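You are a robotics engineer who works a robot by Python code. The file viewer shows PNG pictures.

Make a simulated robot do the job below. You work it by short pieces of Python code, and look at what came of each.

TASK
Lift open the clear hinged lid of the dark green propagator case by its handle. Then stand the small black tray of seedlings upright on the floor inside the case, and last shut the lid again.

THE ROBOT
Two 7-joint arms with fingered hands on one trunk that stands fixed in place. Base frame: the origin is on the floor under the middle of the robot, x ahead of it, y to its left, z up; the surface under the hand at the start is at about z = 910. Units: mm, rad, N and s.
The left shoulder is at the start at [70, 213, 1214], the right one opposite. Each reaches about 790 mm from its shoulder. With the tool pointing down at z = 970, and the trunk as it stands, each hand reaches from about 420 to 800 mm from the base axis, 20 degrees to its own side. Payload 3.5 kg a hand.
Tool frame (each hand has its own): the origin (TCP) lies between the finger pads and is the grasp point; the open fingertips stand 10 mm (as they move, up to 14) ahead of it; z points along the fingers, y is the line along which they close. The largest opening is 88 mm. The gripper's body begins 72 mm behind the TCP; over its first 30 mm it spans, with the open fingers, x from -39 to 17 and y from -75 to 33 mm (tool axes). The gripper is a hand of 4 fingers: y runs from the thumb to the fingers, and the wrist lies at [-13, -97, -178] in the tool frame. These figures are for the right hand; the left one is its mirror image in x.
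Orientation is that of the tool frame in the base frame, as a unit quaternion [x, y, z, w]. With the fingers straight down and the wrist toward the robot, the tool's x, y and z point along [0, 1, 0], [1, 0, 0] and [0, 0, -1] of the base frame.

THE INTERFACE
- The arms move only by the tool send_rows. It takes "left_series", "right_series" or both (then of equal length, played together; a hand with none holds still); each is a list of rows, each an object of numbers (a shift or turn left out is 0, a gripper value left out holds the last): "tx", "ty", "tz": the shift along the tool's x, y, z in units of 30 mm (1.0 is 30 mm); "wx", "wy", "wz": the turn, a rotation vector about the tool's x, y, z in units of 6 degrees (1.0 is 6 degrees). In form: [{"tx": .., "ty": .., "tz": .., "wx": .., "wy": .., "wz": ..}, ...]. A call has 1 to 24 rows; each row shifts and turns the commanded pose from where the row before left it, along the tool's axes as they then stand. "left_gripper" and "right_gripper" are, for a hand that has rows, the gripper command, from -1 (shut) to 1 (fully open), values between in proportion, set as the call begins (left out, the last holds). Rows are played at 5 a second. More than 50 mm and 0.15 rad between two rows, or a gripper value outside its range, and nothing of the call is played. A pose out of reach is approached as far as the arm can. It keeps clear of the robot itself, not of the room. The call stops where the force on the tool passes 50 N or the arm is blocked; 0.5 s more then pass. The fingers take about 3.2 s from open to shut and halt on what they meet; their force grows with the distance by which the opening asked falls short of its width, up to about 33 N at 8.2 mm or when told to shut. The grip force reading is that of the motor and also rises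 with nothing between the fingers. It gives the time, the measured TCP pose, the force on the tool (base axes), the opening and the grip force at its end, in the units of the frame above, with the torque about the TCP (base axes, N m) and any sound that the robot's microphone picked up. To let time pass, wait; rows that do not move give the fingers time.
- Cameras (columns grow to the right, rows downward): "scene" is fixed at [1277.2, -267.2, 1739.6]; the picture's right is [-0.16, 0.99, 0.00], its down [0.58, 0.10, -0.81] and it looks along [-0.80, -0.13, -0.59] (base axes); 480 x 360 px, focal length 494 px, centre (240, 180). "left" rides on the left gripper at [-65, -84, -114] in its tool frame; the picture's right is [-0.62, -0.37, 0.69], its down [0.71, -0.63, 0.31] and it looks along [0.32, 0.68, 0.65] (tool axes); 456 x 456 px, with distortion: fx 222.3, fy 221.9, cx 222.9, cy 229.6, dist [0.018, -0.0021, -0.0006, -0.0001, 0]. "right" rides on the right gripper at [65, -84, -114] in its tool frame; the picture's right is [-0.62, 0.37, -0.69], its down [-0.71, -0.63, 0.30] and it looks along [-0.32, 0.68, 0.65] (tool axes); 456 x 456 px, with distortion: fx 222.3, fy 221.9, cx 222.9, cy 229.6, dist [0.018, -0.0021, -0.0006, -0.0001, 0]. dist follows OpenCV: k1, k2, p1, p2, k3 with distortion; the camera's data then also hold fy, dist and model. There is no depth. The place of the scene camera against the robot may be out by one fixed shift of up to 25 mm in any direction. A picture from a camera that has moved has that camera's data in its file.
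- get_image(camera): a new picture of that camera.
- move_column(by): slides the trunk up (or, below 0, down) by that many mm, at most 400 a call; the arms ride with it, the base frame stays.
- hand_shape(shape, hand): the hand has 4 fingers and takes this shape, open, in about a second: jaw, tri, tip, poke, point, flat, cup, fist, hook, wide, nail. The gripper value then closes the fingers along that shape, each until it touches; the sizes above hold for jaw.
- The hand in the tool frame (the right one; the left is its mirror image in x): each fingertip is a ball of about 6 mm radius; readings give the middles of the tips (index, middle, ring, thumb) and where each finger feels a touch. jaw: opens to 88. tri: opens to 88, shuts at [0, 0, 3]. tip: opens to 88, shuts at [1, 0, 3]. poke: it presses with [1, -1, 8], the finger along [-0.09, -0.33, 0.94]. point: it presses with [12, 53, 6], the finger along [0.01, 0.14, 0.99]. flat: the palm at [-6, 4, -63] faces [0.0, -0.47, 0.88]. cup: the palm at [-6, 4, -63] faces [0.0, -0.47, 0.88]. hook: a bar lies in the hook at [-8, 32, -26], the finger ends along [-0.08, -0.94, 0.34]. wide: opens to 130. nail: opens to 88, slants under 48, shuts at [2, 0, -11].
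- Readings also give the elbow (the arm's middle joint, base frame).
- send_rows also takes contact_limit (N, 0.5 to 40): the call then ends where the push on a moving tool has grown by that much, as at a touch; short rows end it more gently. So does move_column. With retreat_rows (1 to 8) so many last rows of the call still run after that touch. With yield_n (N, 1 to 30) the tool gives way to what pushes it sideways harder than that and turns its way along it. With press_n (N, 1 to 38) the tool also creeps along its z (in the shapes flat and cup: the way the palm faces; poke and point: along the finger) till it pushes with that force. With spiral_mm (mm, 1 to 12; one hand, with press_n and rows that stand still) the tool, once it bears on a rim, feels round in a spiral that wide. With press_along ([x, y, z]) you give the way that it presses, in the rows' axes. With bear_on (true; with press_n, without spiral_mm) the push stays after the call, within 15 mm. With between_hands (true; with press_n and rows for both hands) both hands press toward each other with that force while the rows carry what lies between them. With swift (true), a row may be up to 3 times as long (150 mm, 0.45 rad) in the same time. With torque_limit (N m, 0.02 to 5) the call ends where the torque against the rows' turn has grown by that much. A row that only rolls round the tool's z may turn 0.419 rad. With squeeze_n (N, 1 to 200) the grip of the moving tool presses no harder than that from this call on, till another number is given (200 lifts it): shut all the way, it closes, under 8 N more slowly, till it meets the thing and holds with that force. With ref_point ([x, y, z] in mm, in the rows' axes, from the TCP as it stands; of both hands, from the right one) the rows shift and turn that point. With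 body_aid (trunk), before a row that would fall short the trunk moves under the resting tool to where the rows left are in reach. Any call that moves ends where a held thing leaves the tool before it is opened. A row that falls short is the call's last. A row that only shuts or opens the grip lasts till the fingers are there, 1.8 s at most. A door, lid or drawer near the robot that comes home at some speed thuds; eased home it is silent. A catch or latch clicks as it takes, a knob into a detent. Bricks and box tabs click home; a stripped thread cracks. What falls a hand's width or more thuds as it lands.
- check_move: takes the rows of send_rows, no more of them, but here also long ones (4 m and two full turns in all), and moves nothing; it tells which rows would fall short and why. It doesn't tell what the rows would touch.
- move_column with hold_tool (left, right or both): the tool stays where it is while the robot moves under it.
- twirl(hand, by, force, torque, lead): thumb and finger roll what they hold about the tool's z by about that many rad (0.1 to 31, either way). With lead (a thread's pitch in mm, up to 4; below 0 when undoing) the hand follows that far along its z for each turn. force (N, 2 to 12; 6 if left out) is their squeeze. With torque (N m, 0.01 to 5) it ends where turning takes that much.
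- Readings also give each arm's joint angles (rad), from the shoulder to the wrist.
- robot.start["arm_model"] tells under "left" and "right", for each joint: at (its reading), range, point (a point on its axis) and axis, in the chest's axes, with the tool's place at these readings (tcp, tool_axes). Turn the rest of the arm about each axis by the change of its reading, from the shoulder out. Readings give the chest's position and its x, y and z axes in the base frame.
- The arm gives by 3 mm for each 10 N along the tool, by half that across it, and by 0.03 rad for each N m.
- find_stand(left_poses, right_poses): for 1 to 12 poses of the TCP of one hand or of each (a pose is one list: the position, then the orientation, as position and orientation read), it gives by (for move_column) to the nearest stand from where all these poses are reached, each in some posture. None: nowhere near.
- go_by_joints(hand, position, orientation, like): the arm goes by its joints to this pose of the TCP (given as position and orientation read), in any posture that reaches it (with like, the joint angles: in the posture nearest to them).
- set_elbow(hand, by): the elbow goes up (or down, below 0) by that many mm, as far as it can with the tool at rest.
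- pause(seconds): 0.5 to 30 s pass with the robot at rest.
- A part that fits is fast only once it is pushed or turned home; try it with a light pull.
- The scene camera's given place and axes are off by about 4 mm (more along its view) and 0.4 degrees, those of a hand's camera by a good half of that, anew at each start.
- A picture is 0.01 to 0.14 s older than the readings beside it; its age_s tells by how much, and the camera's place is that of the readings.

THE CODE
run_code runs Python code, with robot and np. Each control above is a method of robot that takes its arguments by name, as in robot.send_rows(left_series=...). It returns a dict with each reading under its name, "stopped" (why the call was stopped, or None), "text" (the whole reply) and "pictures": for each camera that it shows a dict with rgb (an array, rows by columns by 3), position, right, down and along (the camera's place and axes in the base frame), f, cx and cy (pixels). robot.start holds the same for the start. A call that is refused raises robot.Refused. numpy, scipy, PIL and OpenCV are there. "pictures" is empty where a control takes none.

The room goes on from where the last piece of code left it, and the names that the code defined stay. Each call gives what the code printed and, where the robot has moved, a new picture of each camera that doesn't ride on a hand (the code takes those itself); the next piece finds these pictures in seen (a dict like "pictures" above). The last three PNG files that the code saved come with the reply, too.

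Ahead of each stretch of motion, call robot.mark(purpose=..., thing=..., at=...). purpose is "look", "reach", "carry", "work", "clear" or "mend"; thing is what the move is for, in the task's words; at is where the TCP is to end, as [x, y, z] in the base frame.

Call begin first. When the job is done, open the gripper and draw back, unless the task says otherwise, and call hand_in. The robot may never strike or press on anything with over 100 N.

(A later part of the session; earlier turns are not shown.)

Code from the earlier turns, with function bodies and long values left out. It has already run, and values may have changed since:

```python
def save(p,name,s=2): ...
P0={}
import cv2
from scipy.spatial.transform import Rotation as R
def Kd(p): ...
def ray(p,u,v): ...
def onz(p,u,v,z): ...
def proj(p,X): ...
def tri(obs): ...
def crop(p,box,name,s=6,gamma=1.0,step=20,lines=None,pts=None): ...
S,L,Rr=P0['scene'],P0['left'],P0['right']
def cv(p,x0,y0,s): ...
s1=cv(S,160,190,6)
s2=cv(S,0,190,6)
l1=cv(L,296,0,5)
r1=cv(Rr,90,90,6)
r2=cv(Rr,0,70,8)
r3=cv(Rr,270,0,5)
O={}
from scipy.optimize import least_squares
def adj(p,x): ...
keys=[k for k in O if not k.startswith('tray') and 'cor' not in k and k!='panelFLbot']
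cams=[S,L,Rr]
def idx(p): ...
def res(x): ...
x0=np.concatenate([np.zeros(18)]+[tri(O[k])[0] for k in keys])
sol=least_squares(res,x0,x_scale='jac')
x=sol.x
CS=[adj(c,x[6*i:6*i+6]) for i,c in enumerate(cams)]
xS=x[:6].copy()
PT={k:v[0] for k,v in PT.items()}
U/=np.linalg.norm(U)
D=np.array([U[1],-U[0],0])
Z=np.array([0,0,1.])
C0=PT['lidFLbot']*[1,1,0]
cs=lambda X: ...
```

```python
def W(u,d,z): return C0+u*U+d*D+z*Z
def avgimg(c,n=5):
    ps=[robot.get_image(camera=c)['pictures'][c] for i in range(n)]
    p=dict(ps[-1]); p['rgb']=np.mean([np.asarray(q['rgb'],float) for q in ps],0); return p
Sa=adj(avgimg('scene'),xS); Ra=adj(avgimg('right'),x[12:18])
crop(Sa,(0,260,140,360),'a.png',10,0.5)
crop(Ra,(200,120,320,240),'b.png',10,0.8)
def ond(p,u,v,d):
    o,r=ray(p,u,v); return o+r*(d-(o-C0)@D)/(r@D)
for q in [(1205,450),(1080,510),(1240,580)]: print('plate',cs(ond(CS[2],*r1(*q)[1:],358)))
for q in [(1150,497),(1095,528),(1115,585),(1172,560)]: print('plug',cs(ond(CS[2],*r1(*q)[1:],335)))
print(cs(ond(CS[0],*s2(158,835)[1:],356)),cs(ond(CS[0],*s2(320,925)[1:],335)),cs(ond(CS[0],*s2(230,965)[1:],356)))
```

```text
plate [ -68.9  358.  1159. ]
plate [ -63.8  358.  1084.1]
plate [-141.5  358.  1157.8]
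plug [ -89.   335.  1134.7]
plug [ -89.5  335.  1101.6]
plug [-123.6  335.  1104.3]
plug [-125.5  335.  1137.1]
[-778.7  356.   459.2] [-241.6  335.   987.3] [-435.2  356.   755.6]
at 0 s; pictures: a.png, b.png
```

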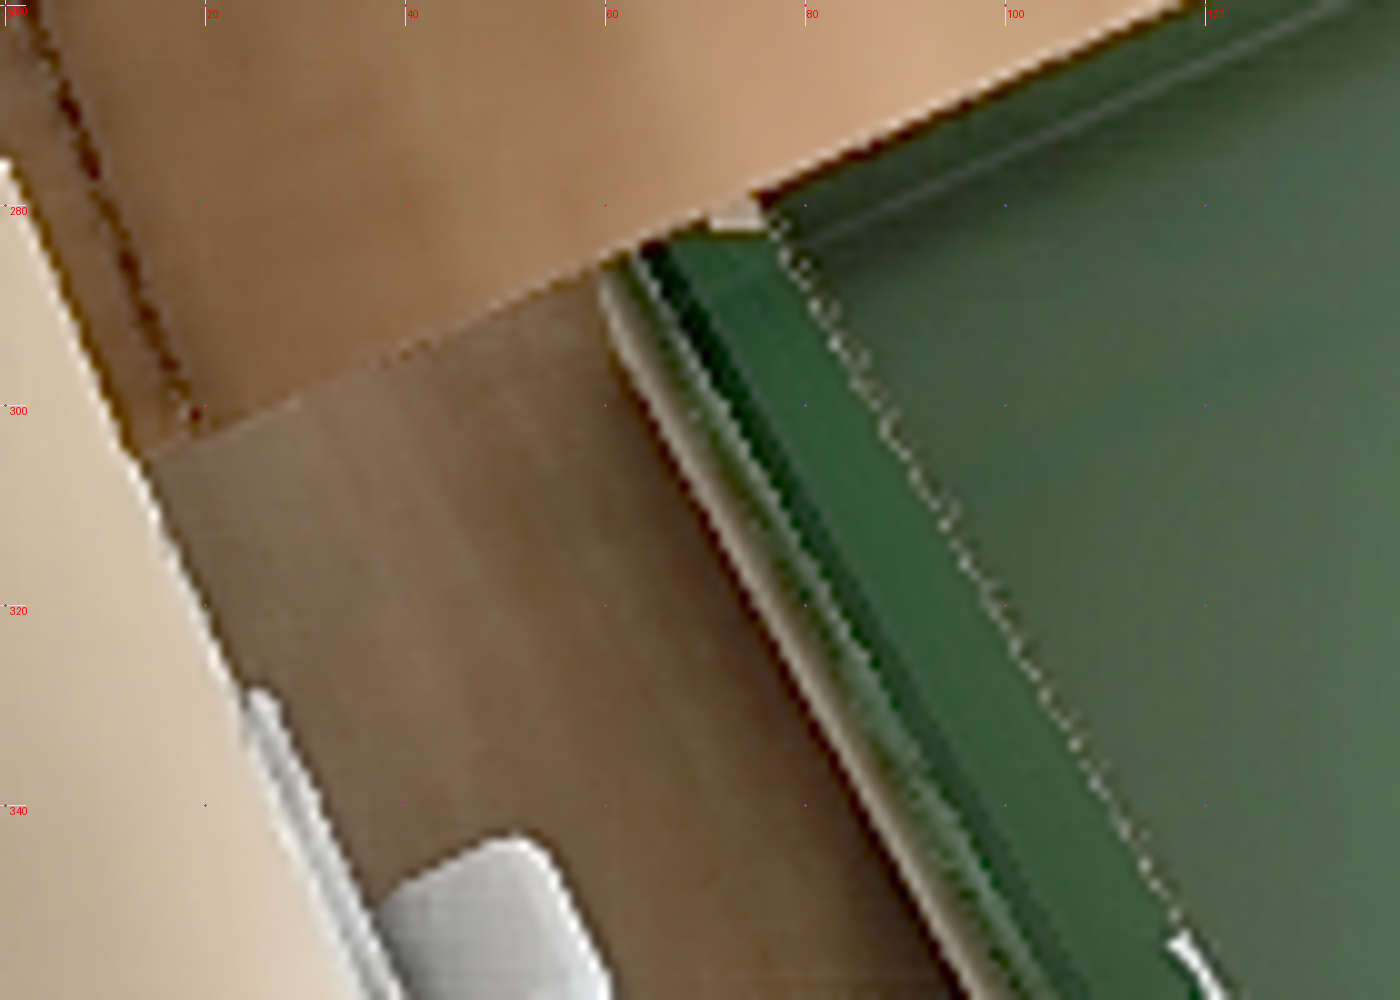

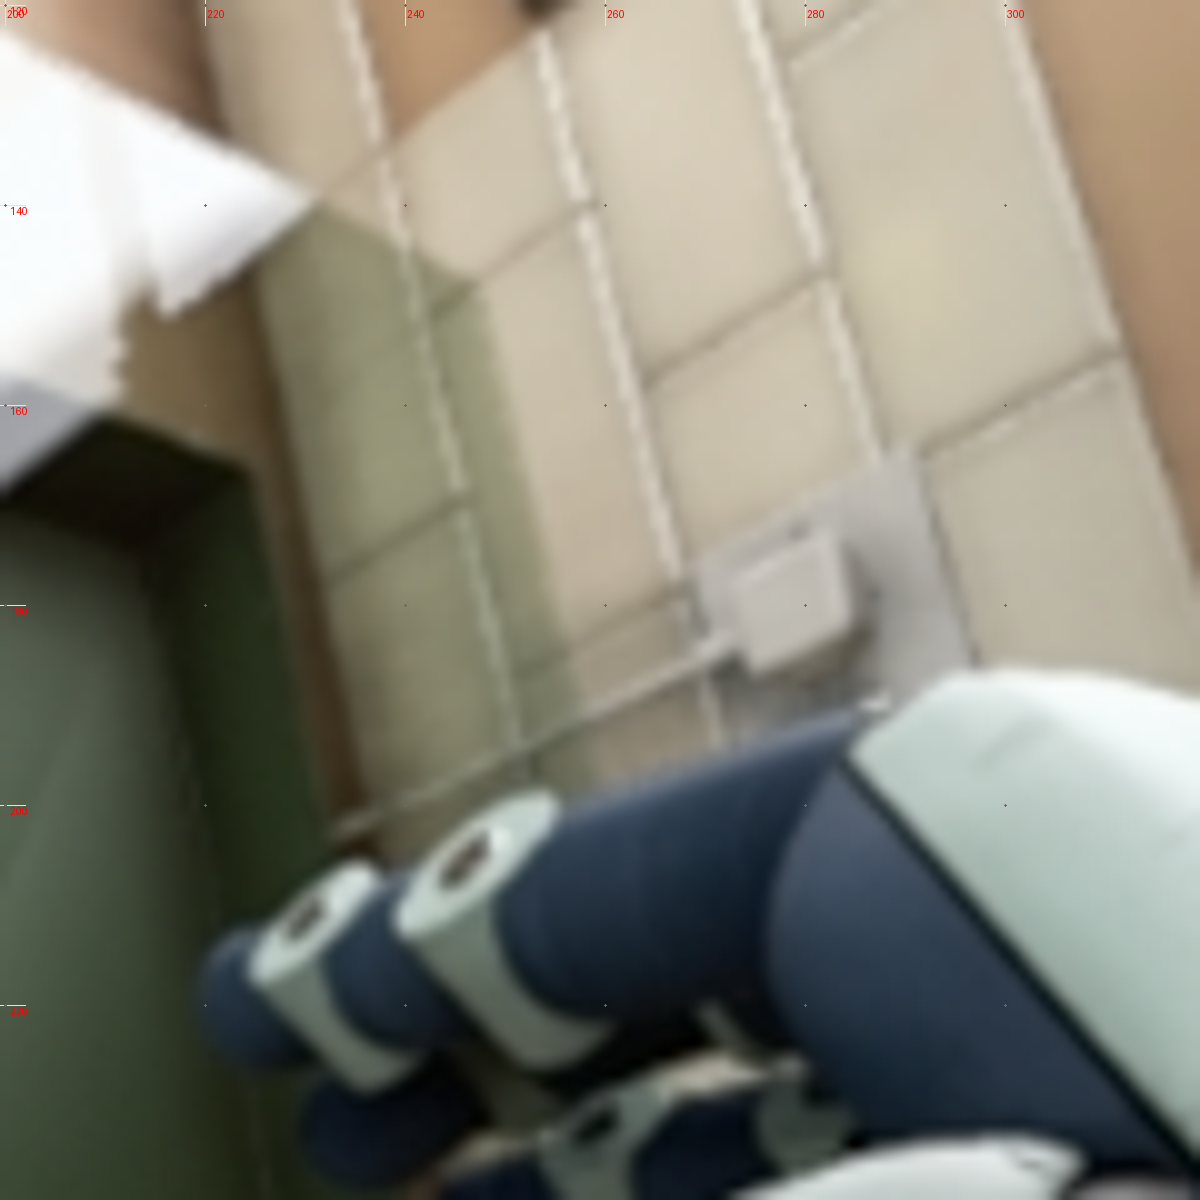

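```python
from scipy.spatial.transform import Slerp
from scipy.interpolate import CubicSpline
# bar line (d,z) from centre-line samples
def barfit(obs,x0=(-27,1028)):
    def f(q):
        out=[]
        for p,u,v in obs:
            o,r=ray(p,u,v); n=np.cross(r,U); n/=np.linalg.norm(n); out.append((W(0,*q)-o)@n)
        return out
    s=least_squares(f,x0); return s.x.round(1),np.round(s.fun,1)
barobs=[(CS[0],*s1(420,345)[1:]),(CS[0],*s1(500,428)[1:]),(CS[2],*r1(412,620)[1:]),(CS[2],*r1(424,770)[1:]),(CS[1],*l1(780,455)[1:])]
print(barfit(barobs))
def ori(phi,yaw=0):
    f=np.radians(phi); z=np.cos(f)*D-np.sin(f)*Z; y=np.sin(f)*D+np.cos(f)*Z
    return R.from_rotvec([0,0,np.radians(yaw)])*R.from_matrix(np.stack([np.cross(y,z),y,z],1))
def rows_from(p0,R0,poses):
    rows=[];p,Rc=np.array(p0,float),R0
    for q,Rq in poses:
        t=Rc.inv().apply(q-p)/30; w=np.degrees((Rc.inv()*Rq).as_rotvec())/6
        rows.append(dict(tx=float(t[0]),ty=float(t[1]),tz=float(t[2]),wx=float(w[0]),wy=float(w[1]),wz=float(w[2]))); p,Rc=np.array(q,float),Rq
    return rows
def rowmax(rows):
    return max(30*np.linalg.norm([r['tx'],r['ty'],r['tz']]) for r in rows).round(1),max(np.radians(6)*np.linalg.norm([r['wx'],r['wy'],r['wz']]) for r in rows).round(3)
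from math import comb
def ease(t,a=0.25):
    t=np.clip(t,0,1); v=1/(1-a)
    return np.where(t<a,v*t*t/(2*a),np.where(t>1-a,1-v*(1-t)**2/(2*a),v*(t-a/2)))
def bez(ctrl,R0,R1,n,r0=0,r1=1,a=0.25):
    ctrl=np.array(ctrl,float);m=len(ctrl)-1;sl=Slerp([0,1],R.concatenate([R0,R1]));out=[]
    for i in range(1,n+1):
        s=float(ease(i/n,a)); p=sum(comb(m,k)*s**k*(1-s)**(m-k)*ctrl[k] for k in range(m+1))
        out.append((p,sl(float(ease((i/n-r0)/(r1-r0),a)))))
    return out
last=robot.start
def cur(r=None):
    r=r or last; return np.array(r['right_position'],float),R.from_quat(r['right_orientation'])
def rep(r):
    global last; last=r; p,Rm=cur(r); z=Rm.apply([0,0,1]); xx=Rm.apply([1,0,0]); F=np.array(r['right_wrist_force'])
    print('t',r['t'],'stopped',r['stopped'],'pos',p,'case',cs(p),'pitch %.1f yaw %.1f roll %.1f'%(np.degrees(np.arctan2(-z[2],Rm.apply([0,1,0])[2])),np.degrees(np.arctan2(-xx@D,xx@U)),np.degrees(np.arcsin(xx[2]))))
    print('  F(u,d,z)',np.round([F@U,F@D,F[2]],1),'T',r['right_wrist_torque'],'gap',r['right_finger_gap'],'grip',r['right_grasp_force'],'tips',r['right_fingertips'])
    print('  q',r['right_joint angles'],'elbow',r['right_elbow'],'chest',r['chest position'],{k:v for k,v in r.items() if 'touch' in k or 'sound' in k or 'heard' in k})
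HG=np.array([267.,977.]); B0=np.array([-27.,1028.])
def lidpt(q,th,H=None):
    H=HG if H is None else H
    t=np.radians(th); v=np.array(q)-H; return H+np.array([v[0]*np.cos(t)+v[1]*np.sin(t),-v[0]*np.sin(t)+v[1]*np.cos(t)])
UH=-197
p0,R0=cur(); print(cs(p0))
Rg=ori(40); pg=W(UH,*B0); pre=pg-55*Rg.apply([0,0,1])
path=bez([p0,pre-90*Rg.apply([0,0,1])+[0,0,30],pre],R0,Rg,14)
rows=rows_from(p0,R0,path); print(rowmax(rows))
arc=[(W(UH,*lidpt(B0,t)),ori(40+t/4)) for t in range(0,66,8)]
print(robot.check_move(right_series=rows_from(p0,R0,path+arc))['text'])
```

```text
(array([ -29.7, 1028.8]), array([ 0.4, -0.1, -1.8,  0. ,  1.7]))
[-379.1 -157.2 1286. ]
(np.float64(36.6), np.float64(0.11))
right hand would fall short: row 5, 6, 7, 8 (row 5: the arm would meet the robot's body; short by 35.0 mm and 0.105 rad; another posture of the arm reaches the last pose; with body_aid the robot looks for a place from which the rows are in reach)
right fingertips at the last pose, as now bent (base frame): [[767.0, -565.0, 1291.0], [758.0, -576.0, 1291.0], [747.0, -585.0, 1294.0], [705.0, -510.0, 1237.0]]
at 0 s; pictures: scene
```

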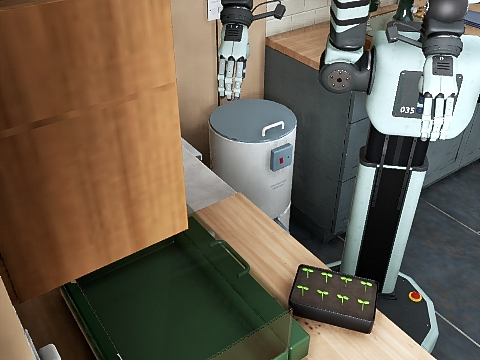

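```python
B0=np.array([-29.,1028.5]); pg=W(UH,*B0)
def chk(path,start=None):
    p,Rm=cur() if start is None else start
    t=robot.check_move(right_series=rows_from(p,Rm,path))['text']; return t.split('\nright fingertips')[0]
for phi in (40,48):
  Rg=ori(phi); pre=pg-55*Rg.apply([0,0,1])
  for r0 in (0,0.2):
    for mid in (W(-330,-120,1130),W(-260,-110,1150)):
        path=bez([p0,mid,pre],R0,Rg,15,r0=r0)
        arc=[(W(UH,*lidpt(B0,t)),ori(phi+t/4)) for t in range(0,66,8)]
        print(phi,r0,cs(mid),rowmax(rows_from(p0,R0,path)),chk(path+arc))
```

```text
40 0 [-330. -120. 1130.] (np.float64(27.9), np.float64(0.103)) right hand would fall short: row 8, 10 (row 8: the arm would meet the robot's body; short by 17.0 mm and 0.07 rad; another posture of the arm reaches the last pose; with body_aid the robot looks for a place from which the rows are in reach)
40 0 [-260. -110. 1150.] (np.float64(30.1), np.float64(0.103)) right hand would fall short: row 6, 9 (row 6: the arm would meet the robot's body; short by 7.0 mm and 0.017 rad; another posture of the arm reaches the last pose; with body_aid the robot looks for a place from which the rows are in reach)
40 0.2 [-330. -120. 1130.] (np.float64(27.9), np.float64(0.129)) right hand would fall short: row 9, 11 (row 9: the arm would meet the robot's body; short by 17.0 mm and 0.087 rad; another posture of the arm reaches the last pose; with body_aid the robot looks for a place from which the rows are in reach)
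40 0.2 [-260. -110. 1150.] (np.float64(30.1), np.float64(0.129)) right hand would fall short: row 8, 11 (row 8: the arm would meet the robot's body; short by 16.0 mm and 0.07 rad; another posture of the arm reaches the last pose; with body_aid the robot looks for a place from which the rows are in reach)
48 0 [-330. -120. 1130.] (np.float64(27.7), np.float64(0.094)) right hand would fall short: row 8, 11, 24 (row 8: the arm would meet the robot's body; short by 26.0 mm and 0.087 rad; the last pose is in reach with the trunk moved by 50.0 mm; with body_aid the robot looks for a place from which the rows are in reach)
48 0 [-260. -110. 1150.] (np.float64(30.0), np.float64(0.094)) right hand would fall short: row 6, 10, 24 (row 6: the arm would meet the robot's body; short by 10.0 mm and 0.035 rad; the last pose is in reach with the trunk moved by 50.0 mm; with body_aid the robot looks for a place from which the rows are in reach)
48 0.2 [-330. -120. 1130.] (np.float64(27.7), np.float64(0.118)) right hand would fall short: row 9, 12, 24 (row 9: the arm would meet the robot's body; short by 17.0 mm and 0.07 rad; the last pose is in reach with the trunk moved by 50.0 mm; with body_aid the robot looks for a place from which the rows are in reach)
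48 0.2 [-260. -110. 1150.] (np.float64(30.0), np.float64(0.118)) right hand would fall short: row 8, 11, 24 (row 8: the arm would meet the robot's body; short by 18.0 mm and 0.087 rad; the last pose is in reach with the trunk moved by 50.0 mm; with body_aid the robot looks for a place from which the rows are in reach)
at 0 s; pictures: scene
```

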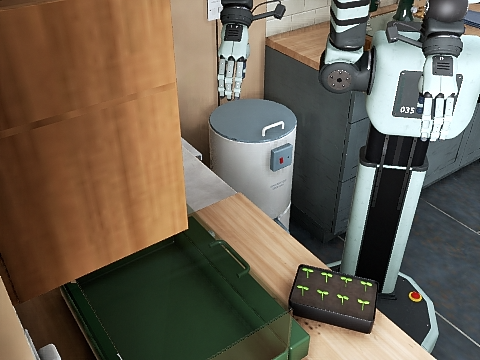

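```python
AM=robot.start['arm_model']
def fk(q,hand='right',chest=None,axes=None):
    m=AM[hand]; chest=np.array(last['chest position']) if chest is None else chest; A=np.array(last['chest axes']).T
    T=np.eye(4); pts=[]
    for i in range(7):
        p=np.array(m['point'][i]);a=np.array(m['axis'][i]);a=a/np.linalg.norm(a)
        pts.append(T[:3,:3]@p+T[:3,3])
        Rm=cv2.Rodrigues(a*(q[i]-m['at'][i]))[0]; Ti=np.eye(4);Ti[:3,:3]=Rm;Ti[:3,3]=p-Rm@p; T=T@Ti
    tcp=T[:3,:3]@np.array(m['tcp'])+T[:3,3]; Rt=T[:3,:3]@np.array(m['tool_axes']).T
    return chest+A@tcp,A@Rt,chest+np.array(pts)@A.T
print(fk(last['right_joint angles']))
def ik(p,Rm,q0,hand='right',chest=None,w=0.3):
    rg=np.array(AM[hand]['range']); M=Rm.as_matrix(); q0=np.clip(q0,rg[:,0]+1e-3,rg[:,1]-1e-3)
    def f(q):
        t,Rt,_=fk(q,hand,chest); return np.concatenate([t-p,200*(Rt-M).ravel(),w*(q-q0)])
    s=least_squares(f,q0,bounds=(rg[:,0],rg[:,1]),max_nfev=60); return s.x,np.linalg.norm(s.fun[:12])
rng=np.random.default_rng(0); rg=np.array(AM['right']['range'])
def family(p,Rm,n=25,chest=None):
    out=[]
    for i in range(n):
        q,e=ik(p,Rm,rng.uniform(rg[:,0],rg[:,1]),chest=chest)
        if e<1.5: out.append((fk(q,chest=chest)[2][3].round(0),q.round(2)))
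    for e,q in sorted(out,key=lambda a:a[0][2]): print('  ',e,q)
print('grasp');family(pg,ori(45))
```

```text
(array([ 362.68162454, -427.02328876, 1287.87659429]), array([[ 6.57552638e-04,  1.00000596e+00,  8.00337628e-04],
       [ 1.00000108e+00, -6.64806063e-04, -1.80788149e-03],
       [-1.80734850e-03,  8.01534677e-04, -1.00000748e+00]]), array([[  70.601     , -145.40075   , 1213.9494    ],
       [  70.60120064, -212.9009    , 1213.94815   ],
       [  86.930702  , -205.95212083, 1300.63638055],
       [ 133.82569223, -217.20874898, 1503.54963245],
       [ 196.49714235, -430.90276644, 1484.97822411],
       [ 265.66395398, -439.27531945, 1465.68968818],
       [ 298.76745256, -439.29322041, 1421.71669041]]))
grasp
   [ 223. -327.  987.] [ 0.5   0.45  2.57  1.75 -1.43  0.85  2.88]
   [ 226. -335.  993.] [ 0.52  0.48  2.52  1.75 -1.47  0.87  2.9 ]
   [ 253. -438. 1150.] [ 1.19  0.95  1.86  1.81  1.13  1.66 -0.46]
   [ 239. -455. 1185.] [ 1.43  1.05  1.39  1.89  0.26  1.61 -1.04]
   [ 239. -455. 1187.] [ 1.45  1.05  1.34  1.89  0.19  1.61 -1.08]
   [ 242. -454. 1195.] [ 1.53  1.04  1.19  1.89 -0.09  1.61 -1.26]
   [ 242. -454. 1196.] [ 1.53  1.04  1.17  1.89 -0.12  1.61 -1.28]
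   [ 244. -453. 1199.] [ 1.56  1.03  1.11  1.89 -0.24  1.61 -1.36]
   [ 257. -444. 1207.] [ 1.63  0.97  0.92  1.86 -0.68  1.63 -1.64]
   [ 283. -420. 1211.] [ 1.66  0.84  0.71  1.79 -1.27  1.67 -2.04]
   [ 284. -418. 1212.] [ 1.66  0.83  0.7   1.78 -1.3   1.68 -2.06]
   [ 337. -107. 1292.] [ 1.95 -0.4  -0.37  1.85  0.86  0.47  1.37]
   [ 337. -107. 1292.] [ 1.95 -0.4  -0.37  1.85  0.86  0.47  1.37]
   [ 344. -280. 1308.] [2.   0.26 0.37 1.75 1.47 0.87 0.98]
   [ 344. -153. 1312.] [ 2.01 -0.22 -0.16  1.82  1.03  0.56  1.26]
   [ 346. -171. 1316.] [ 2.03 -0.15 -0.09  1.81  1.1   0.6   1.21]
at 0 s; pictures: none, as the robot has not moved
```

```python
def sim(path,q=None,chest=None,every=1,verbose=True):
    q=np.array(last['right_joint angles']) if q is None else q
    for i,(p,Rm) in enumerate(path):
        q,e=ik(p,Rm,q,chest=chest); pts=fk(q,chest=chest)[2]
        if verbose and i%every==0: print(i+1,cs(p),'err %.1f'%e,q.round(2),'elb',pts[3].round(0),'dcam %.0f'%np.linalg.norm(pts[3]-L['position']))
    return q
Rg=ori(45); pre=pg-55*Rg.apply([0,0,1])
path=bez([p0,W(-260,-110,1150),pre],R0,Rg,15)
arc=[(W(UH,*lidpt(B0,t)),ori(45+t/6)) for t in range(0,61,10)]
q=sim(path+arc)
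TC=np.mean([PT['seed%d'%i] for i in range(8)],0); tv=PT['seed3']+PT['seed7']-PT['seed0']-PT['seed4']; tv[2]=0; tv/=np.linalg.norm(tv)
TY=np.degrees(np.arctan2(-tv@D,tv@U)); print(TC,cs(TC),tv,TY,np.mean([PT[k] for k in PT if k.startswith('tray')],0))
pt=np.array([TC[0],TC[1],930]); 
print('tray');family(pt,ori(90,TY),15)
print('place');family(W(-204,90,940),ori(90),15)
```

```text
1 [-376.3 -156.1 1282.8] err 0.0 [ 2.94 -0.08 -1.27  1.82 -1.14 -0.63 -0.2 ] elb [ 137. -216. 1503.] dcam 275
2 [-367.9 -152.8 1273.2] err 0.0 [ 2.92 -0.12 -1.27  1.88 -1.12 -0.56 -0.21] elb [ 144. -206. 1501.] dcam 265
3 [-354.3 -147.2 1257.6] err 0.0 [ 2.88 -0.17 -1.26  1.97 -1.07 -0.44 -0.23] elb [ 155. -191. 1497.] dcam 251
4 [-336.1 -139.6 1236.5] err 0.0 [ 2.83 -0.23 -1.23  2.08 -1.01 -0.26 -0.23] elb [ 170. -173. 1491.] dcam 232
5 [-317.2 -131.4 1214.6] err 0.0 [ 2.77 -0.28 -1.18  2.17 -0.96 -0.07 -0.2 ] elb [ 186. -156. 1481.] dcam 211
6 [-299.3 -123.3 1193.4] err 0.0 [ 2.7  -0.34 -1.13  2.24 -0.89  0.12 -0.13] elb [ 204. -139. 1468.] dcam 188
7 [-282.2 -115.3 1173.2] err 0.0 [ 2.63 -0.4  -1.06  2.29 -0.8   0.31 -0.01] elb [ 222. -121. 1452.] dcam 168
8 [-266.  -107.3 1153.7] err 0.0 [ 2.64 -0.4  -0.84  2.32 -0.53  0.47  0.15] elb [ 222. -118. 1451.] dcam 167
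9 [-250.7  -99.5 1135.1] err 0.0 [ 2.61 -0.4  -0.64  2.32 -0.21  0.59  0.39] elb [ 231. -114. 1443.] dcam 157
10 [-236.3  -91.7 1117.4] err 0.0 [ 2.54 -0.4  -0.46  2.29  0.15  0.65  0.69] elb [ 249. -109. 1427.] dcam 137
11 [-222.8  -84.  1100.5] err 0.0 [ 2.43 -0.4  -0.32  2.23  0.49  0.64  0.99] elb [ 272. -106. 1404.] dcam 113
12 [-211.1  -76.9 1085.6] err 0.0 [ 2.31 -0.4  -0.24  2.16  0.74  0.58  1.2 ] elb [ 293. -104. 1378.] dcam 96
13 [-203.1  -71.9 1075.3] err 0.0 [ 2.22 -0.4  -0.21  2.09  0.88  0.53  1.3 ] elb [ 306. -103. 1358.] dcam 92
14 [-198.5  -68.9 1069.4] err 0.0 [ 2.17 -0.4  -0.19  2.04  0.95  0.49  1.35] elb [ 312. -103. 1346.] dcam 93
15 [-197.   -67.9 1067.4] err 0.0 [ 2.16 -0.4  -0.19  2.02  0.97  0.48  1.37] elb [ 314. -103. 1341.] dcam 94
16 [-197.   -29.  1028.5] err 0.0 [ 1.99 -0.31 -0.26  1.83  0.95  0.51  1.31] elb [ 341. -130. 1303.] dcam 104
17 [-197.   -15.6 1079.1] err 0.0 [ 2.17 -0.29 -0.29  1.87  0.78  0.49  1.12] elb [ 322. -137. 1352.] dcam 75
18 [-197.     6.5 1126.6] err 0.0 [ 2.3  -0.25 -0.34  1.82  0.6   0.42  0.92] elb [ 304. -150. 1386.] dcam 78
19 [-197.    36.4 1169.6] err 0.0 [ 2.37 -0.19 -0.41  1.7   0.45  0.3   0.73] elb [ 293. -170. 1405.] dcam 93
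20 [-197.    73.4 1206.7] err 0.0 [ 2.38 -0.11 -0.47  1.5   0.34  0.15  0.59] elb [ 293. -194. 1409.] dcam 104
21 [-197.   116.2 1236.9] err 0.0 [ 2.32 -0.01 -0.52  1.23  0.26 -0.03  0.49] elb [ 304. -225. 1397.] dcam 116
22 [-197.   163.6 1259.1] err 0.0 [ 2.17  0.13 -0.56  0.8   0.2  -0.27  0.43] elb [ 324. -266. 1359.] dcam 146
[ 580.0625 -192.1875  974.8   ] [ -59.3 -170.6  974.8] [0.14018726 0.99012501 0.        ] 36.862397770938486 [ 580.    -190.625  956.475]
tray
   [ 305. -364. 1112.] [ 1.09  0.61  2.19  1.56  1.38  0.89 -0.86]
   [ 310. -373. 1142.] [ 1.24  0.66  1.94  1.58  1.29  0.78 -0.77]
   [ 313. -376. 1165.] [ 1.35  0.68  1.77  1.6   1.23  0.71 -0.7 ]
   [ 331. -249. 1350.] [2.15 0.15 0.28 1.72 0.37 0.22 0.02]
   [ 323. -141. 1351.] [ 2.17 -0.27 -0.18  1.73 -0.09  0.18  0.37]
   [ 331. -240. 1353.] [2.16 0.11 0.24 1.72 0.33 0.21 0.05]
place
   [ 351. -278. 1143.] [ 1.24  0.17 -2.57  0.48 -0.89  0.7   2.48]
   [ 355. -282. 1167.] [ 1.34  0.16 -2.27  0.41 -0.94  0.45  2.26]
   [ 319. -368. 1169.] [ 1.32  0.63  2.19  0.51  0.87  0.76 -1.42]
   [ 361. -272. 1213.] [ 1.61  0.11 -1.14  0.68 -0.64 -0.26  1.31]
   [ 361. -272. 1222.] [ 1.65  0.12 -1.    0.73 -0.55 -0.31  1.18]
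   [ 361. -273. 1226.] [ 1.67  0.13 -0.93  0.75 -0.49 -0.33  1.11]
   [ 339. -337. 1228.] [ 1.71  0.49  0.56  0.63  0.72 -0.2  -0.32]
   [ 342. -330. 1241.] [ 1.77  0.44  0.29  0.72  0.56 -0.3  -0.09]
   [ 357. -283. 1245.] [ 1.76  0.19 -0.59  0.82 -0.19 -0.39  0.76]
   [ 355. -289. 1249.] [ 1.78  0.22 -0.48  0.83 -0.08 -0.4   0.65]
   [ 345. -318. 1250.] [ 1.81  0.37  0.02  0.79  0.36 -0.36  0.15]
   [ 346. -317. 1251.] [ 1.81  0.36 -0.01  0.79  0.34 -0.37  0.18]
at 0 s; pictures: none, as the robot has not moved
```

```python
pL=np.array(last['left_position']);RL=R.from_quat(last['left_orientation'])
def chk2(path,dl,nl=8):
    lp=bez([pL,pL+dl],RL,RL,nl); lp=lp+[lp[-1]]*(len(path)-nl)
    t=robot.check_move(right_series=rows_from(*cur(),path),left_series=rows_from(pL,RL,lp))['text']; return ' | '.join(l for l in t.split('\n') if 'fingertips' not in l)
print('left away',chk2(path+arc,np.array([-30,170,0])))
for phi in (45,52):
  Rg=ori(phi); pre=pg-55*Rg.apply([0,0,1])
  arc=[(W(UH,*lidpt(B0,t)),ori(phi+(55-phi)*t/60)) for t in range(0,61,10)]
  for r0 in (0,0.25):
    for mid in (W(-260,-110,1150),W(-220,-70,1230),W(-260,-40,1180),W(-200,-100,1150)):
        path=bez([p0,mid,pre],R0,Rg,16,r0=r0)
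        print(phi,r0,cs(mid),chk(path+arc)[:140])
```

```text
left away right hand would fall short: row 7, 10 (row 7: the arm would meet the robot's body; short by 28.0 mm and 0.105 rad; another posture of the arm reaches the last pose; with body_aid the robot looks for a place from which the rows are in reach)
45 0 [-260. -110. 1150.] right hand would fall short: row 7, 9 (row 7: the arm would meet the robot's body; short by 27.0 mm and 0.087 rad; another posture of the ar
45 0 [-220.  -70. 1230.] right hand would fall short: row 7, 10 (row 7: the arm would meet the robot's body; short by 24.0 mm and 0.087 rad; another posture of the a
45 0 [-260.  -40. 1180.] right hand would fall short: row 8, 12 (row 8: the arm would meet the robot's body; short by 16.0 mm and 0.052 rad; another posture of the a
45 0 [-200. -100. 1150.] right hand would fall short: row 6, 9 (row 6: the arm would meet the robot's body; short by 17.0 mm and 0.052 rad; another posture of the ar
45 0.25 [-260. -110. 1150.] right hand would fall short: row 9, 12 (row 9: the arm would meet the robot's body; short by 19.0 mm and 0.087 rad; another posture of the a
45 0.25 [-220.  -70. 1230.] right hand would fall short: row 9, 13 (row 9: the arm would meet the robot's body; short by 20.0 mm and 0.105 rad; another posture of the a
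45 0.25 [-260.  -40. 1180.] right hand would fall short: row 10 (row 10: the arm would meet the robot's body; short by 20.0 mm and 0.105 rad; another posture of the arm
45 0.25 [-200. -100. 1150.] right hand would fall short: row 8, 12 (row 8: the arm would meet the robot's body; short by 7.0 mm and 0.035 rad; another posture of the ar
52 0 [-260. -110. 1150.] right hand would fall short: row 7, 10 (row 7: the arm would meet the robot's body; short by 24.0 mm and 0.07 rad; another posture of the ar
52 0 [-220.  -70. 1230.] right hand would fall short: row 7, 11 (row 7: the arm would meet the robot's body; short by 24.0 mm and 0.07 rad; another posture of the ar
52 0 [-260.  -40. 1180.] right hand would fall short: row 8, 12 (row 8: the arm would meet the robot's body; short by 16.0 mm and 0.052 rad; another posture of the a
52 0 [-200. -100. 1150.] right hand would fall short: row 6, 9 (row 6: the arm would meet the robot's body; short by 18.0 mm and 0.052 rad; another posture of the ar
52 0.25 [-260. -110. 1150.] right hand would fall short: row 9, 13 (row 9: the arm would meet the robot's body; short by 12.0 mm and 0.052 rad; another posture of the a
52 0.25 [-220.  -70. 1230.] right hand would fall short: row 9 (row 9: the arm would meet the robot's body; short by 11.0 mm and 0.052 rad; another posture of the arm r
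52 0.25 [-260.  -40. 1180.] right hand would fall short: row 10 (row 10: the arm would meet the robot's body; short by 22.0 mm and 0.105 rad; another posture of the arm
52 0.25 [-200. -100. 1150.] right hand would fall short: row 8 (row 8: the arm would meet the robot's body; short by 8.0 mm and 0.035 rad; another posture of the arm re
at 0 s; pictures: scene
```

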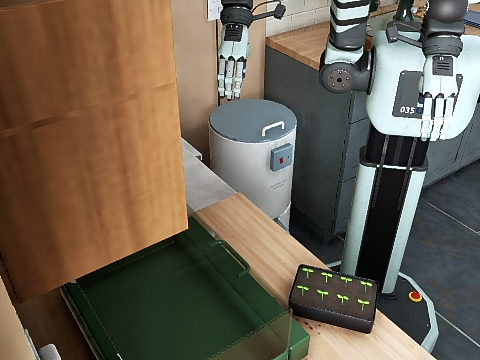

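```python
PH=48
Rg=ori(PH); pre=pg-55*Rg.apply([0,0,1])
qs=np.array(last['right_joint angles'])
qe,e=ik(pre,Rg,np.array([2.15,0.05,0.15,1.95,1.2,0.7,1.1])); print(qe.round(2),e,fk(qe)[2][3])
def jpath(qa,qb,pa,Ra_,pb,Rb,n,a=0.25):
    ta,Ma,_=fk(qa); tb,Mb,_=fk(qb); out=[]
    ea=(R.from_matrix(Ma).inv()*Ra_).as_rotvec(); eb=(R.from_matrix(Mb).inv()*Rb).as_rotvec()
    for i in range(1,n+1):
        s=float(ease(i/n,a)); t,M,_=fk(qa+(qb-qa)*s)
        out.append((t+(1-s)*(pa-ta)+s*(pb-tb),R.from_matrix(M)*R.from_rotvec((1-s)*ea+s*eb)))
    return out
path=jpath(qs,qe,p0,R0,pre,Rg,16)
def ang(Rm):
    z=Rm.apply([0,0,1]); xx=Rm.apply([1,0,0]); return np.round([np.degrees(np.arctan2(-z[2],Rm.apply([0,1,0])[2])),np.degrees(np.arctan2(-xx@D,xx@U)),np.degrees(np.arcsin(xx[2]))],1)
for p,Rm in path: print(cs(p),ang(Rm))
arc=[(W(UH,*lidpt(B0,t)),ori(PH+(55-PH)*t/60)) for t in range(0,61,10)]
print(rowmax(rows_from(p0,R0,path)),chk(path+arc))
```

```text
[2.23 0.01 0.17 1.99 1.28 0.62 1.11] 0.002550422182377345 [ 321.46458911 -209.71954308 1371.86668766]
[-376.  -152.6 1282.9] [90.1 43.6  0.4]
[-367.3 -139.3 1273.1] [90.1 39.9  1.1]
[-354.1 -118.5 1255.7] [90.  33.7  2. ]
[-338.3  -92.4 1229.6] [89.7 25.4  2.5]
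[-323.9  -67.5 1198.8] [88.6 16.6  2.2]
[-312.8  -48.1 1168.6] [86.6  8.8  1.4]
[-304.2  -34.  1140.8] [83.4  2.2  0.3]
[-296.6  -25.2 1116.8] [79.3 -3.  -0.7]
[-288.5  -21.1 1097.4] [74.3 -6.7 -1.3]
[-278.4  -21.5 1083.1] [68.9 -8.8 -1.6]
[-264.9  -26.1 1073.7] [63.2 -9.2 -1.5]
[-247.   -34.9 1068.9] [57.7 -7.7 -1.1]
[-227.4  -46.2 1067.6] [53.2 -5.1 -0.7]
[-211.2  -56.3 1068.2] [50.2 -2.5 -0.3]
[-200.6  -63.3 1069. ] [48.5 -0.7 -0.1]
[-197.   -65.8 1069.4] [48. -0.  0.]
(np.float64(42.1), np.float64(0.155)) right hand would fall short: row 9 (row 9: the arm would meet the robot's body; short by 8.0 mm and 0.035 rad; another posture of the arm reaches the last pose; with body_aid the robot looks for a place from which the rows are in reach)
at 0 s; pictures: scene
```

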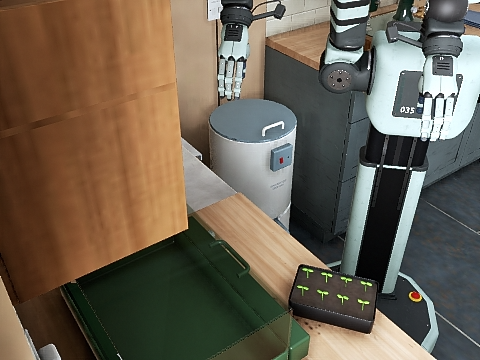

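```python
for back,up,ph in ((75,15,54),(65,25,60),(90,10,50)):
    pre=pg-back*Rg.apply([0,0,1])+[0,0,up]; Rp=ori(ph)
    for q2 in (0.05,0.25):
        qe,e=ik(pre,Rp,np.array([2.25,q2,0.15+q2,1.95,1.1+q2,0.7,1.0]))
        path=jpath(qs,qe,p0,R0,pre,Rp,18)
        low=min([cs(p+Rm.apply([0,50,9]))[2] for p,Rm in path if cs(p+Rm.apply([0,62,0]))[1]>-10]+[9999])
        arc=[(W(UH,*lidpt(B0,t)),ori(PH+(55-PH)*t/60)) for t in range(0,61,12)]
        print(cs(pre),ph,qe.round(2),fk(qe)[2][3].round(),'low',low,rowmax(rows_from(p0,R0,path)),chk(path+arc)[:130])
```

```text
[-197.   -79.2 1099.2] 54 [2.42 0.08 0.23 2.05 1.17 0.52 0.9 ] [ 287. -230. 1416.] low 1096.4 (np.float64(35.9), np.float64(0.122)) right hand would fall short: row 10 (row 10: the arm would meet the robot's body; short by 14.0 mm and 0.07 rad; another posture o
[-197.   -79.2 1099.2] 54 [2.36 0.26 0.41 2.03 1.37 0.6  0.84] [ 292. -278. 1400.] low 1073.9 (np.float64(40.1), np.float64(0.122)) right hand would fall short: row 11 (row 11: the arm would meet the robot's body; short by 12.0 mm and 0.07 rad; another posture o
[-197.   -72.5 1101.8] 60 [2.48 0.16 0.23 2.01 1.05 0.44 0.71] [ 271. -255. 1428.] low 1096.8 (np.float64(35.0), np.float64(0.105)) right hand would fall short: row 11 (row 11: the arm would meet the robot's body; short by 13.0 mm and 0.052 rad; another posture 
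[-197.   -72.5 1101.8] 60 [2.42 0.35 0.43 1.99 1.26 0.52 0.63] [ 275. -303. 1409.] low 1074.3 (np.float64(39.6), np.float64(0.104)) right hand would fall short: row 11 (row 11: the arm would meet the robot's body; short by 7.0 mm and 0.035 rad; another posture o
[-197.   -89.2 1105.4] 50 [2.39 0.01 0.24 2.1  1.27 0.54 1.05] [ 292. -209. 1411.] low 1101.1 (np.float64(35.9), np.float64(0.134)) right hand would fall short: row 9 (row 9: the arm would meet the robot's body; short by 9.0 mm and 0.052 rad; another posture of 
[-197.   -89.2 1105.4] 50 [2.34 0.18 0.4  2.07 1.47 0.61 1.  ] [ 299. -256. 1398.] low 1079.1 (np.float64(39.8), np.float64(0.136)) right hand would fall short: row 10 (row 10: the arm would meet the robot's body; short by 15.0 mm and 0.087 rad; another posture
at 0 s; pictures: scene
```

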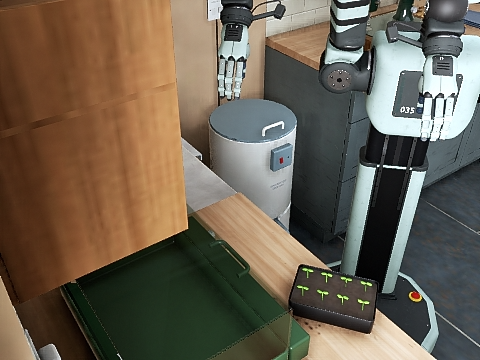

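```python
HP=np.array([[x_,y_,z_] for x_ in(-39,20) for y_,z_ in((62,9),(62,-30),(-57,9),(-57,-60))]+[[65,-84,-100]])
def boxdist(X,lo,hi): return np.linalg.norm(np.maximum(0,np.maximum(np.array(lo)-X,X-np.array(hi))))
for d_,z_,ph in ((-100,1115,50),(-105,1125,52),(-110,1125,48)):
    pre=W(UH,d_,z_);Rp=ori(ph)
    qe,e=ik(pre,Rp,np.array([2.4,0.0,0.15,2.1,1.15,0.6,1.0]))
    path=jpath(qs,qe,p0,R0,pre,Rp,30)
    print(cs(pre),qe.round(2),fk(qe)[2][3].round(),min(boxdist(cs(p+Rm.apply(h)),(-410,0,900),(0,267,1086)) for p,Rm in path for h in HP))
print(robot.find_stand(right_poses=[list(W(UH,*lidpt(B0,t)))+list(ori(48+t/8).as_quat()) for t in (0,30,60,65)]+[list(W(-204,d_,940))+list(ori(90).as_quat()) for d_ in (90,110)]+[list(pt)+list(ori(90,TY).as_quat())])['text'])
```

```text
[-197. -100. 1115.] [ 2.44 -0.06  0.21  2.14  1.22  0.49  1.08] [ 282. -189. 1421.] 27.799999999999955
[-197. -105. 1125.] [ 2.51 -0.03  0.23  2.16  1.18  0.45  1.01] [ 268. -197. 1435.] 30.528675044947587
[-197. -110. 1125.] [ 2.46 -0.1   0.23  2.18  1.26  0.47  1.15] [ 278. -176. 1423.] 32.43470363669145
by: None
at 0 s; pictures: scene
```

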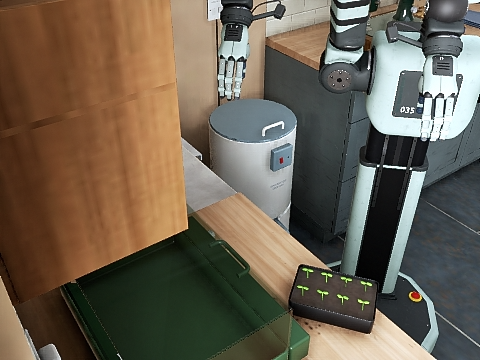

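```python
def fs(p,Rm): return robot.find_stand(right_poses=[[float(v) for v in list(p)+list(Rm.as_quat())]])['text'].strip()
for t,ph in ((0,48),(30,52),(60,55),(60,48),(65,56),(65,48),(65,40),(70,40)): print(t,ph,fs(W(UH,*lidpt(B0,t)),ori(ph)))
for d_ in (80,90,100,110):
    for yw in (0,10): print(d_,yw,fs(W(-204,d_,940),ori(90,yw)),fs(W(-240,d_,940),ori(90,yw)))
print(fs(pt,ori(90,TY)))
```

```text
0 48 by: 0.0
30 52 by: 0.0
60 55 by: None
60 48 by: 0.0
65 56 by: None
65 48 by: None
65 40 by: None
70 40 by: None
80 0 by: -100.0 by: -100.0
80 10 by: -100.0 by: -100.0
90 0 by: -100.0 by: -100.0
90 10 by: -100.0 by: -100.0
100 0 by: None by: -100.0
100 10 by: -100.0 by: -100.0
110 0 by: None by: -100.0
110 10 by: None by: -100.0
by: 0.0
at 0 s; pictures: scene
```

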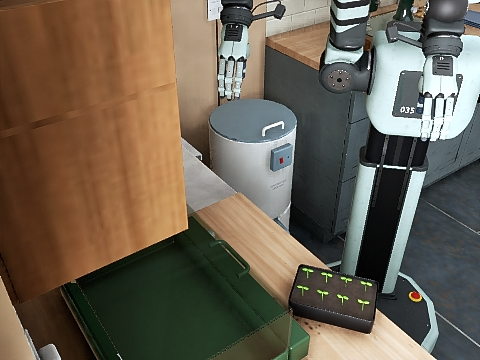

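```python
fl=lambda v:[float(a) for a in v]
UH=-200; pg=W(UH,*B0)
pre=W(UH,-102,1115);Rp=ori(48)
qe,e=ik(pre,Rp,np.array([2.4,0.0,0.15,2.1,1.15,0.6,1.0]))
robot.mark(purpose='reach',thing='handle of the propagator lid',at=fl(pg))
r=robot.go_by_joints(hand='right',position=fl(pre),orientation=fl(Rp.as_quat()),like=fl(qe)); rep(r); print(r['text'])
def model(th=0):
    w=lambda u,d,z:W(u,*lidpt((d,z),th))
    Ls=[[w(-154,0,B0[1]),w(-154,*B0),w(-253,*B0),w(-253,0,B0[1])]]
    for z in(977,1085): Ls.append([w(0,0,z),w(-410,0,z),w(-410,267,z),w(0,267,z),w(0,0,z)])
    Ls.append([W(0,0,975),W(0,-49,975),W(-410,-49,975),W(-410,0,975)])
    return Ls
def shot():
    return robot.get_image(camera='right')['pictures']['right']
H1=shot(); crop(H1,(0,0,456,456),'a.png',3,0.7,lines=model())
crop(H1,(100,120,260,340),'b.png',6,0.7)
```

```text
t 4.1 stopped None pos [ 528.8 -340.9 1115.8] case [-200.7 -101.9 1115.8] pitch 47.9 yaw 0.2 roll 0.1
  F(u,d,z) [0.8 0.6 0.6] T [-0.04, 0.01, -0.02] gap 87.6 grip 0.1 tips [[4.9, 49.2, 2.1], [-8.2, 49.4, 3.2], [-22.9, 49.6, -0.5], [-0.7, -50.3, 1.2]]
  q [2.426, -0.113, 0.187, 2.175, 1.244, 0.501, 1.178] elbow [282.6, -173.8, 1415.3] chest [2.1, -1.3, 1214.8] {}
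t: 4.1
left_position: [462.7, -73.4, 1286.7]
left_orientation: [0.708, 0.707, -0.001, -0.001]
left_wrist_force: [-0.2, 0.3, -0.3]
left_wrist_torque: [0.01, 0.03, 0.03]
left_finger_gap: 87.7
left_grasp_force: 0.1
left_shape: jaw
left_fingertips: [[-5.4, 49.1, 2.3], [9.2, 49.4, 2.6], [23.0, 50.0, -0.5], [0.9, -49.9, 0.5]]
left_joint angles: [2.813, -0.194, 1.023, 1.356, 1.026, -0.709, 0.012]
left_elbow: [176.5, 130.0, 1482.2]
right_position: [528.8, -340.9, 1115.8]
right_orientation: [0.862, 0.359, 0.139, 0.331]
right_wrist_force: [1.0, 0.1, 0.6]
right_wrist_torque: [-0.04, 0.01, -0.02]
right_finger_gap: 87.6
right_grasp_force: 0.1
right_shape: jaw
right_fingertips: [[4.9, 49.2, 2.1], [-8.2, 49.4, 3.2], [-22.9, 49.6, -0.5], [-0.7, -50.3, 1.2]]
right_joint angles: [2.426, -0.113, 0.187, 2.175, 1.244, 0.501, 1.178]
right_elbow: [282.6, -173.8, 1415.3]
trunk travel left (down, up): [-777.0, 63.0]
chest position: [2.1, -1.3, 1214.8]
chest axes: [[1.0, 0.0, -0.0027], [0.0, 1.0, 0.0008], [0.0027, -0.0008, 1.0]]
at 4 s; pictures: scene, a.png, b.png
```

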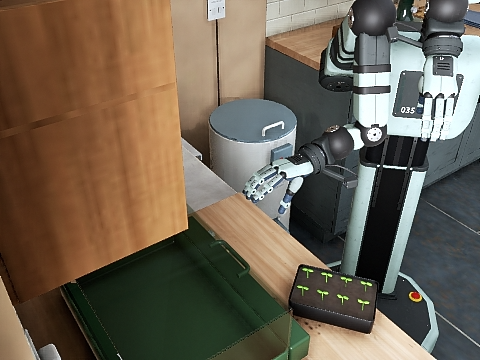

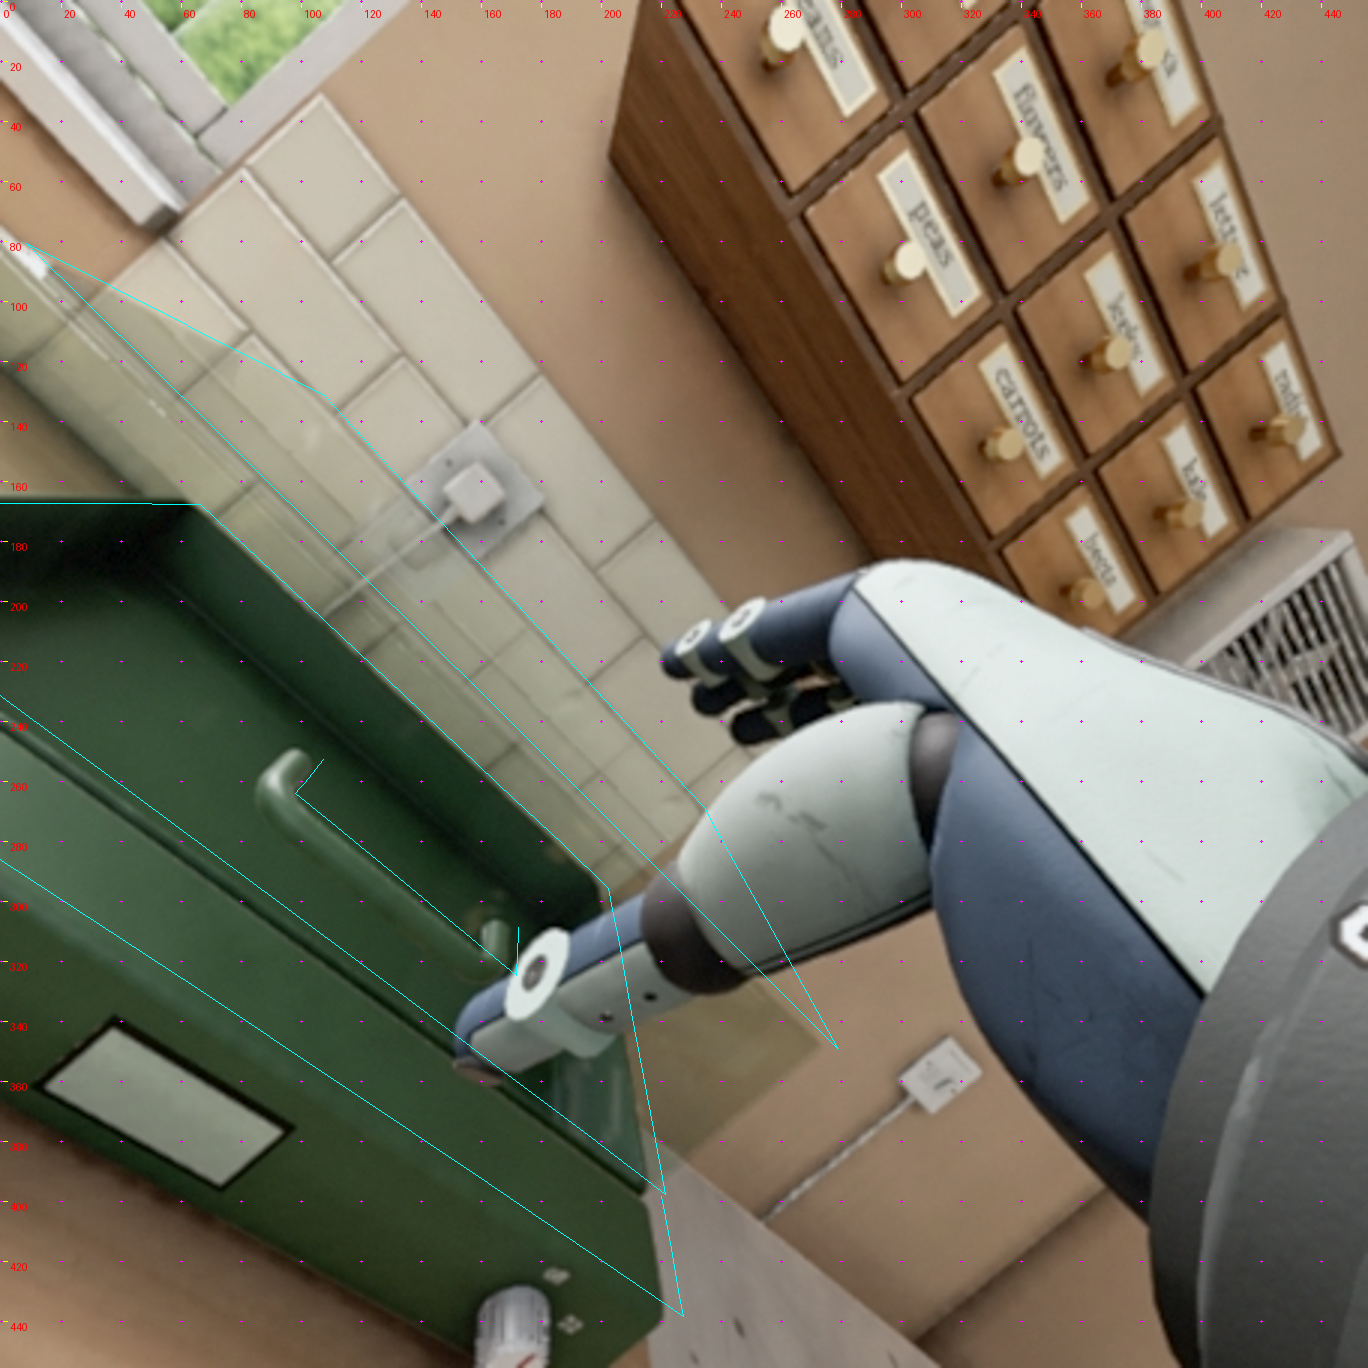

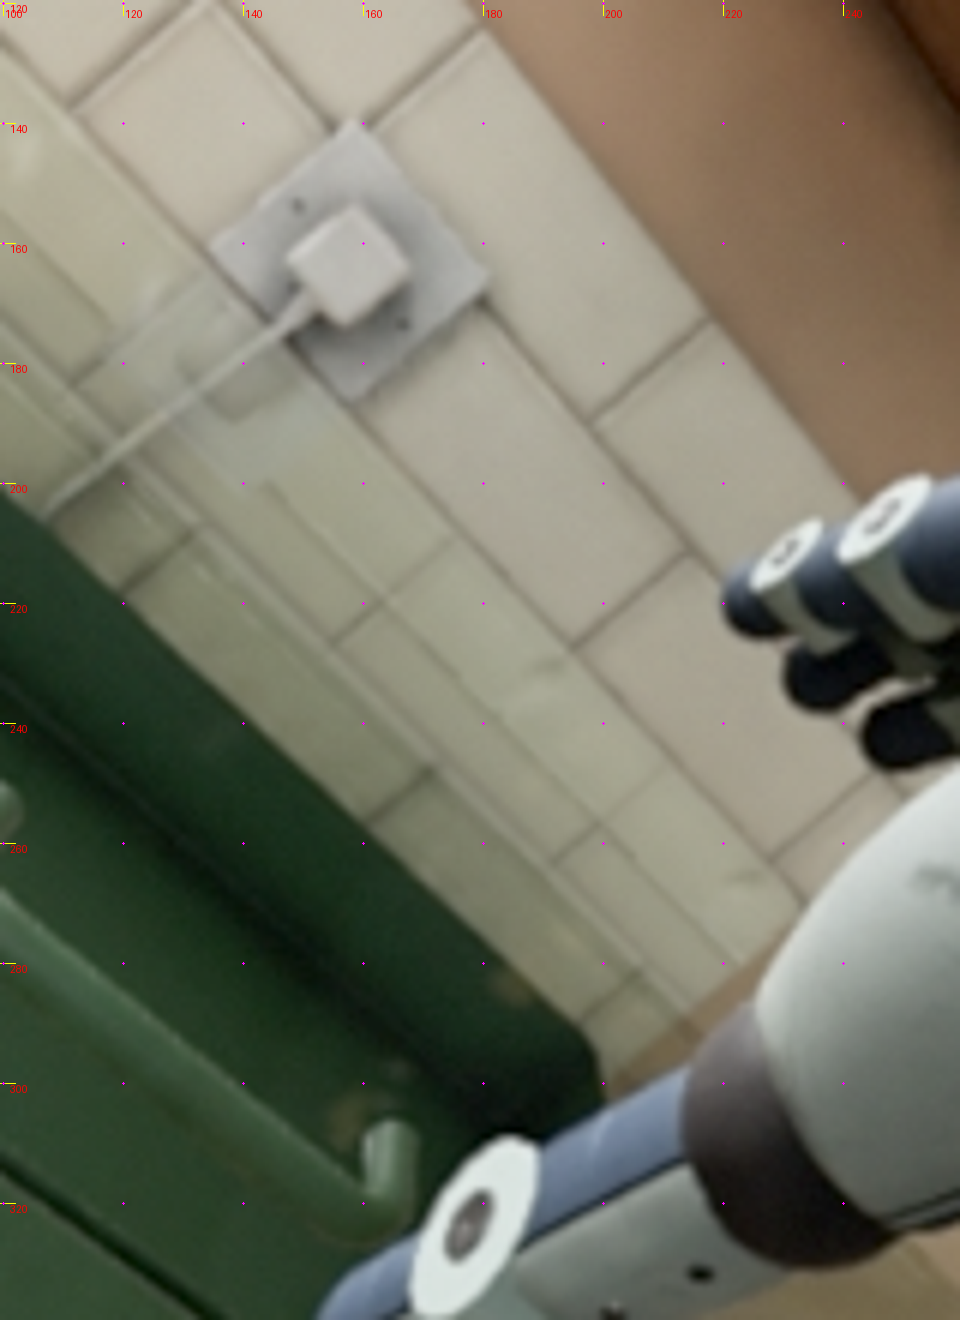

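```python
S1=seen['scene']; r_H1=last
def tips(r): 
    p,Rm=cur(r); return p+Rm.apply(np.array(r['right_fingertips']))
print(cur(r_H1)[1].inv().apply(H1['position']-cur(r_H1)[0]),cur(robot.start)[1].inv().apply(Rr['position']-cur(robot.start)[0]))
crop(H1,(130,190,290,380),'a.png',7,0.6,pts=tips(r_H1))
crop(S,(210,60,260,110),'b.png',14,1,step=10,pts=tips(robot.start))
crop(S1,(230,150,320,230),'c.png',12,1,step=10,pts=tips(r_H1))
```

```text
[  64.9726178   -83.62653599 -114.07388577] [  64.36109779  -82.66109779 -113.79227567]
at 4 s; pictures: a.png, b.png, c.png
```

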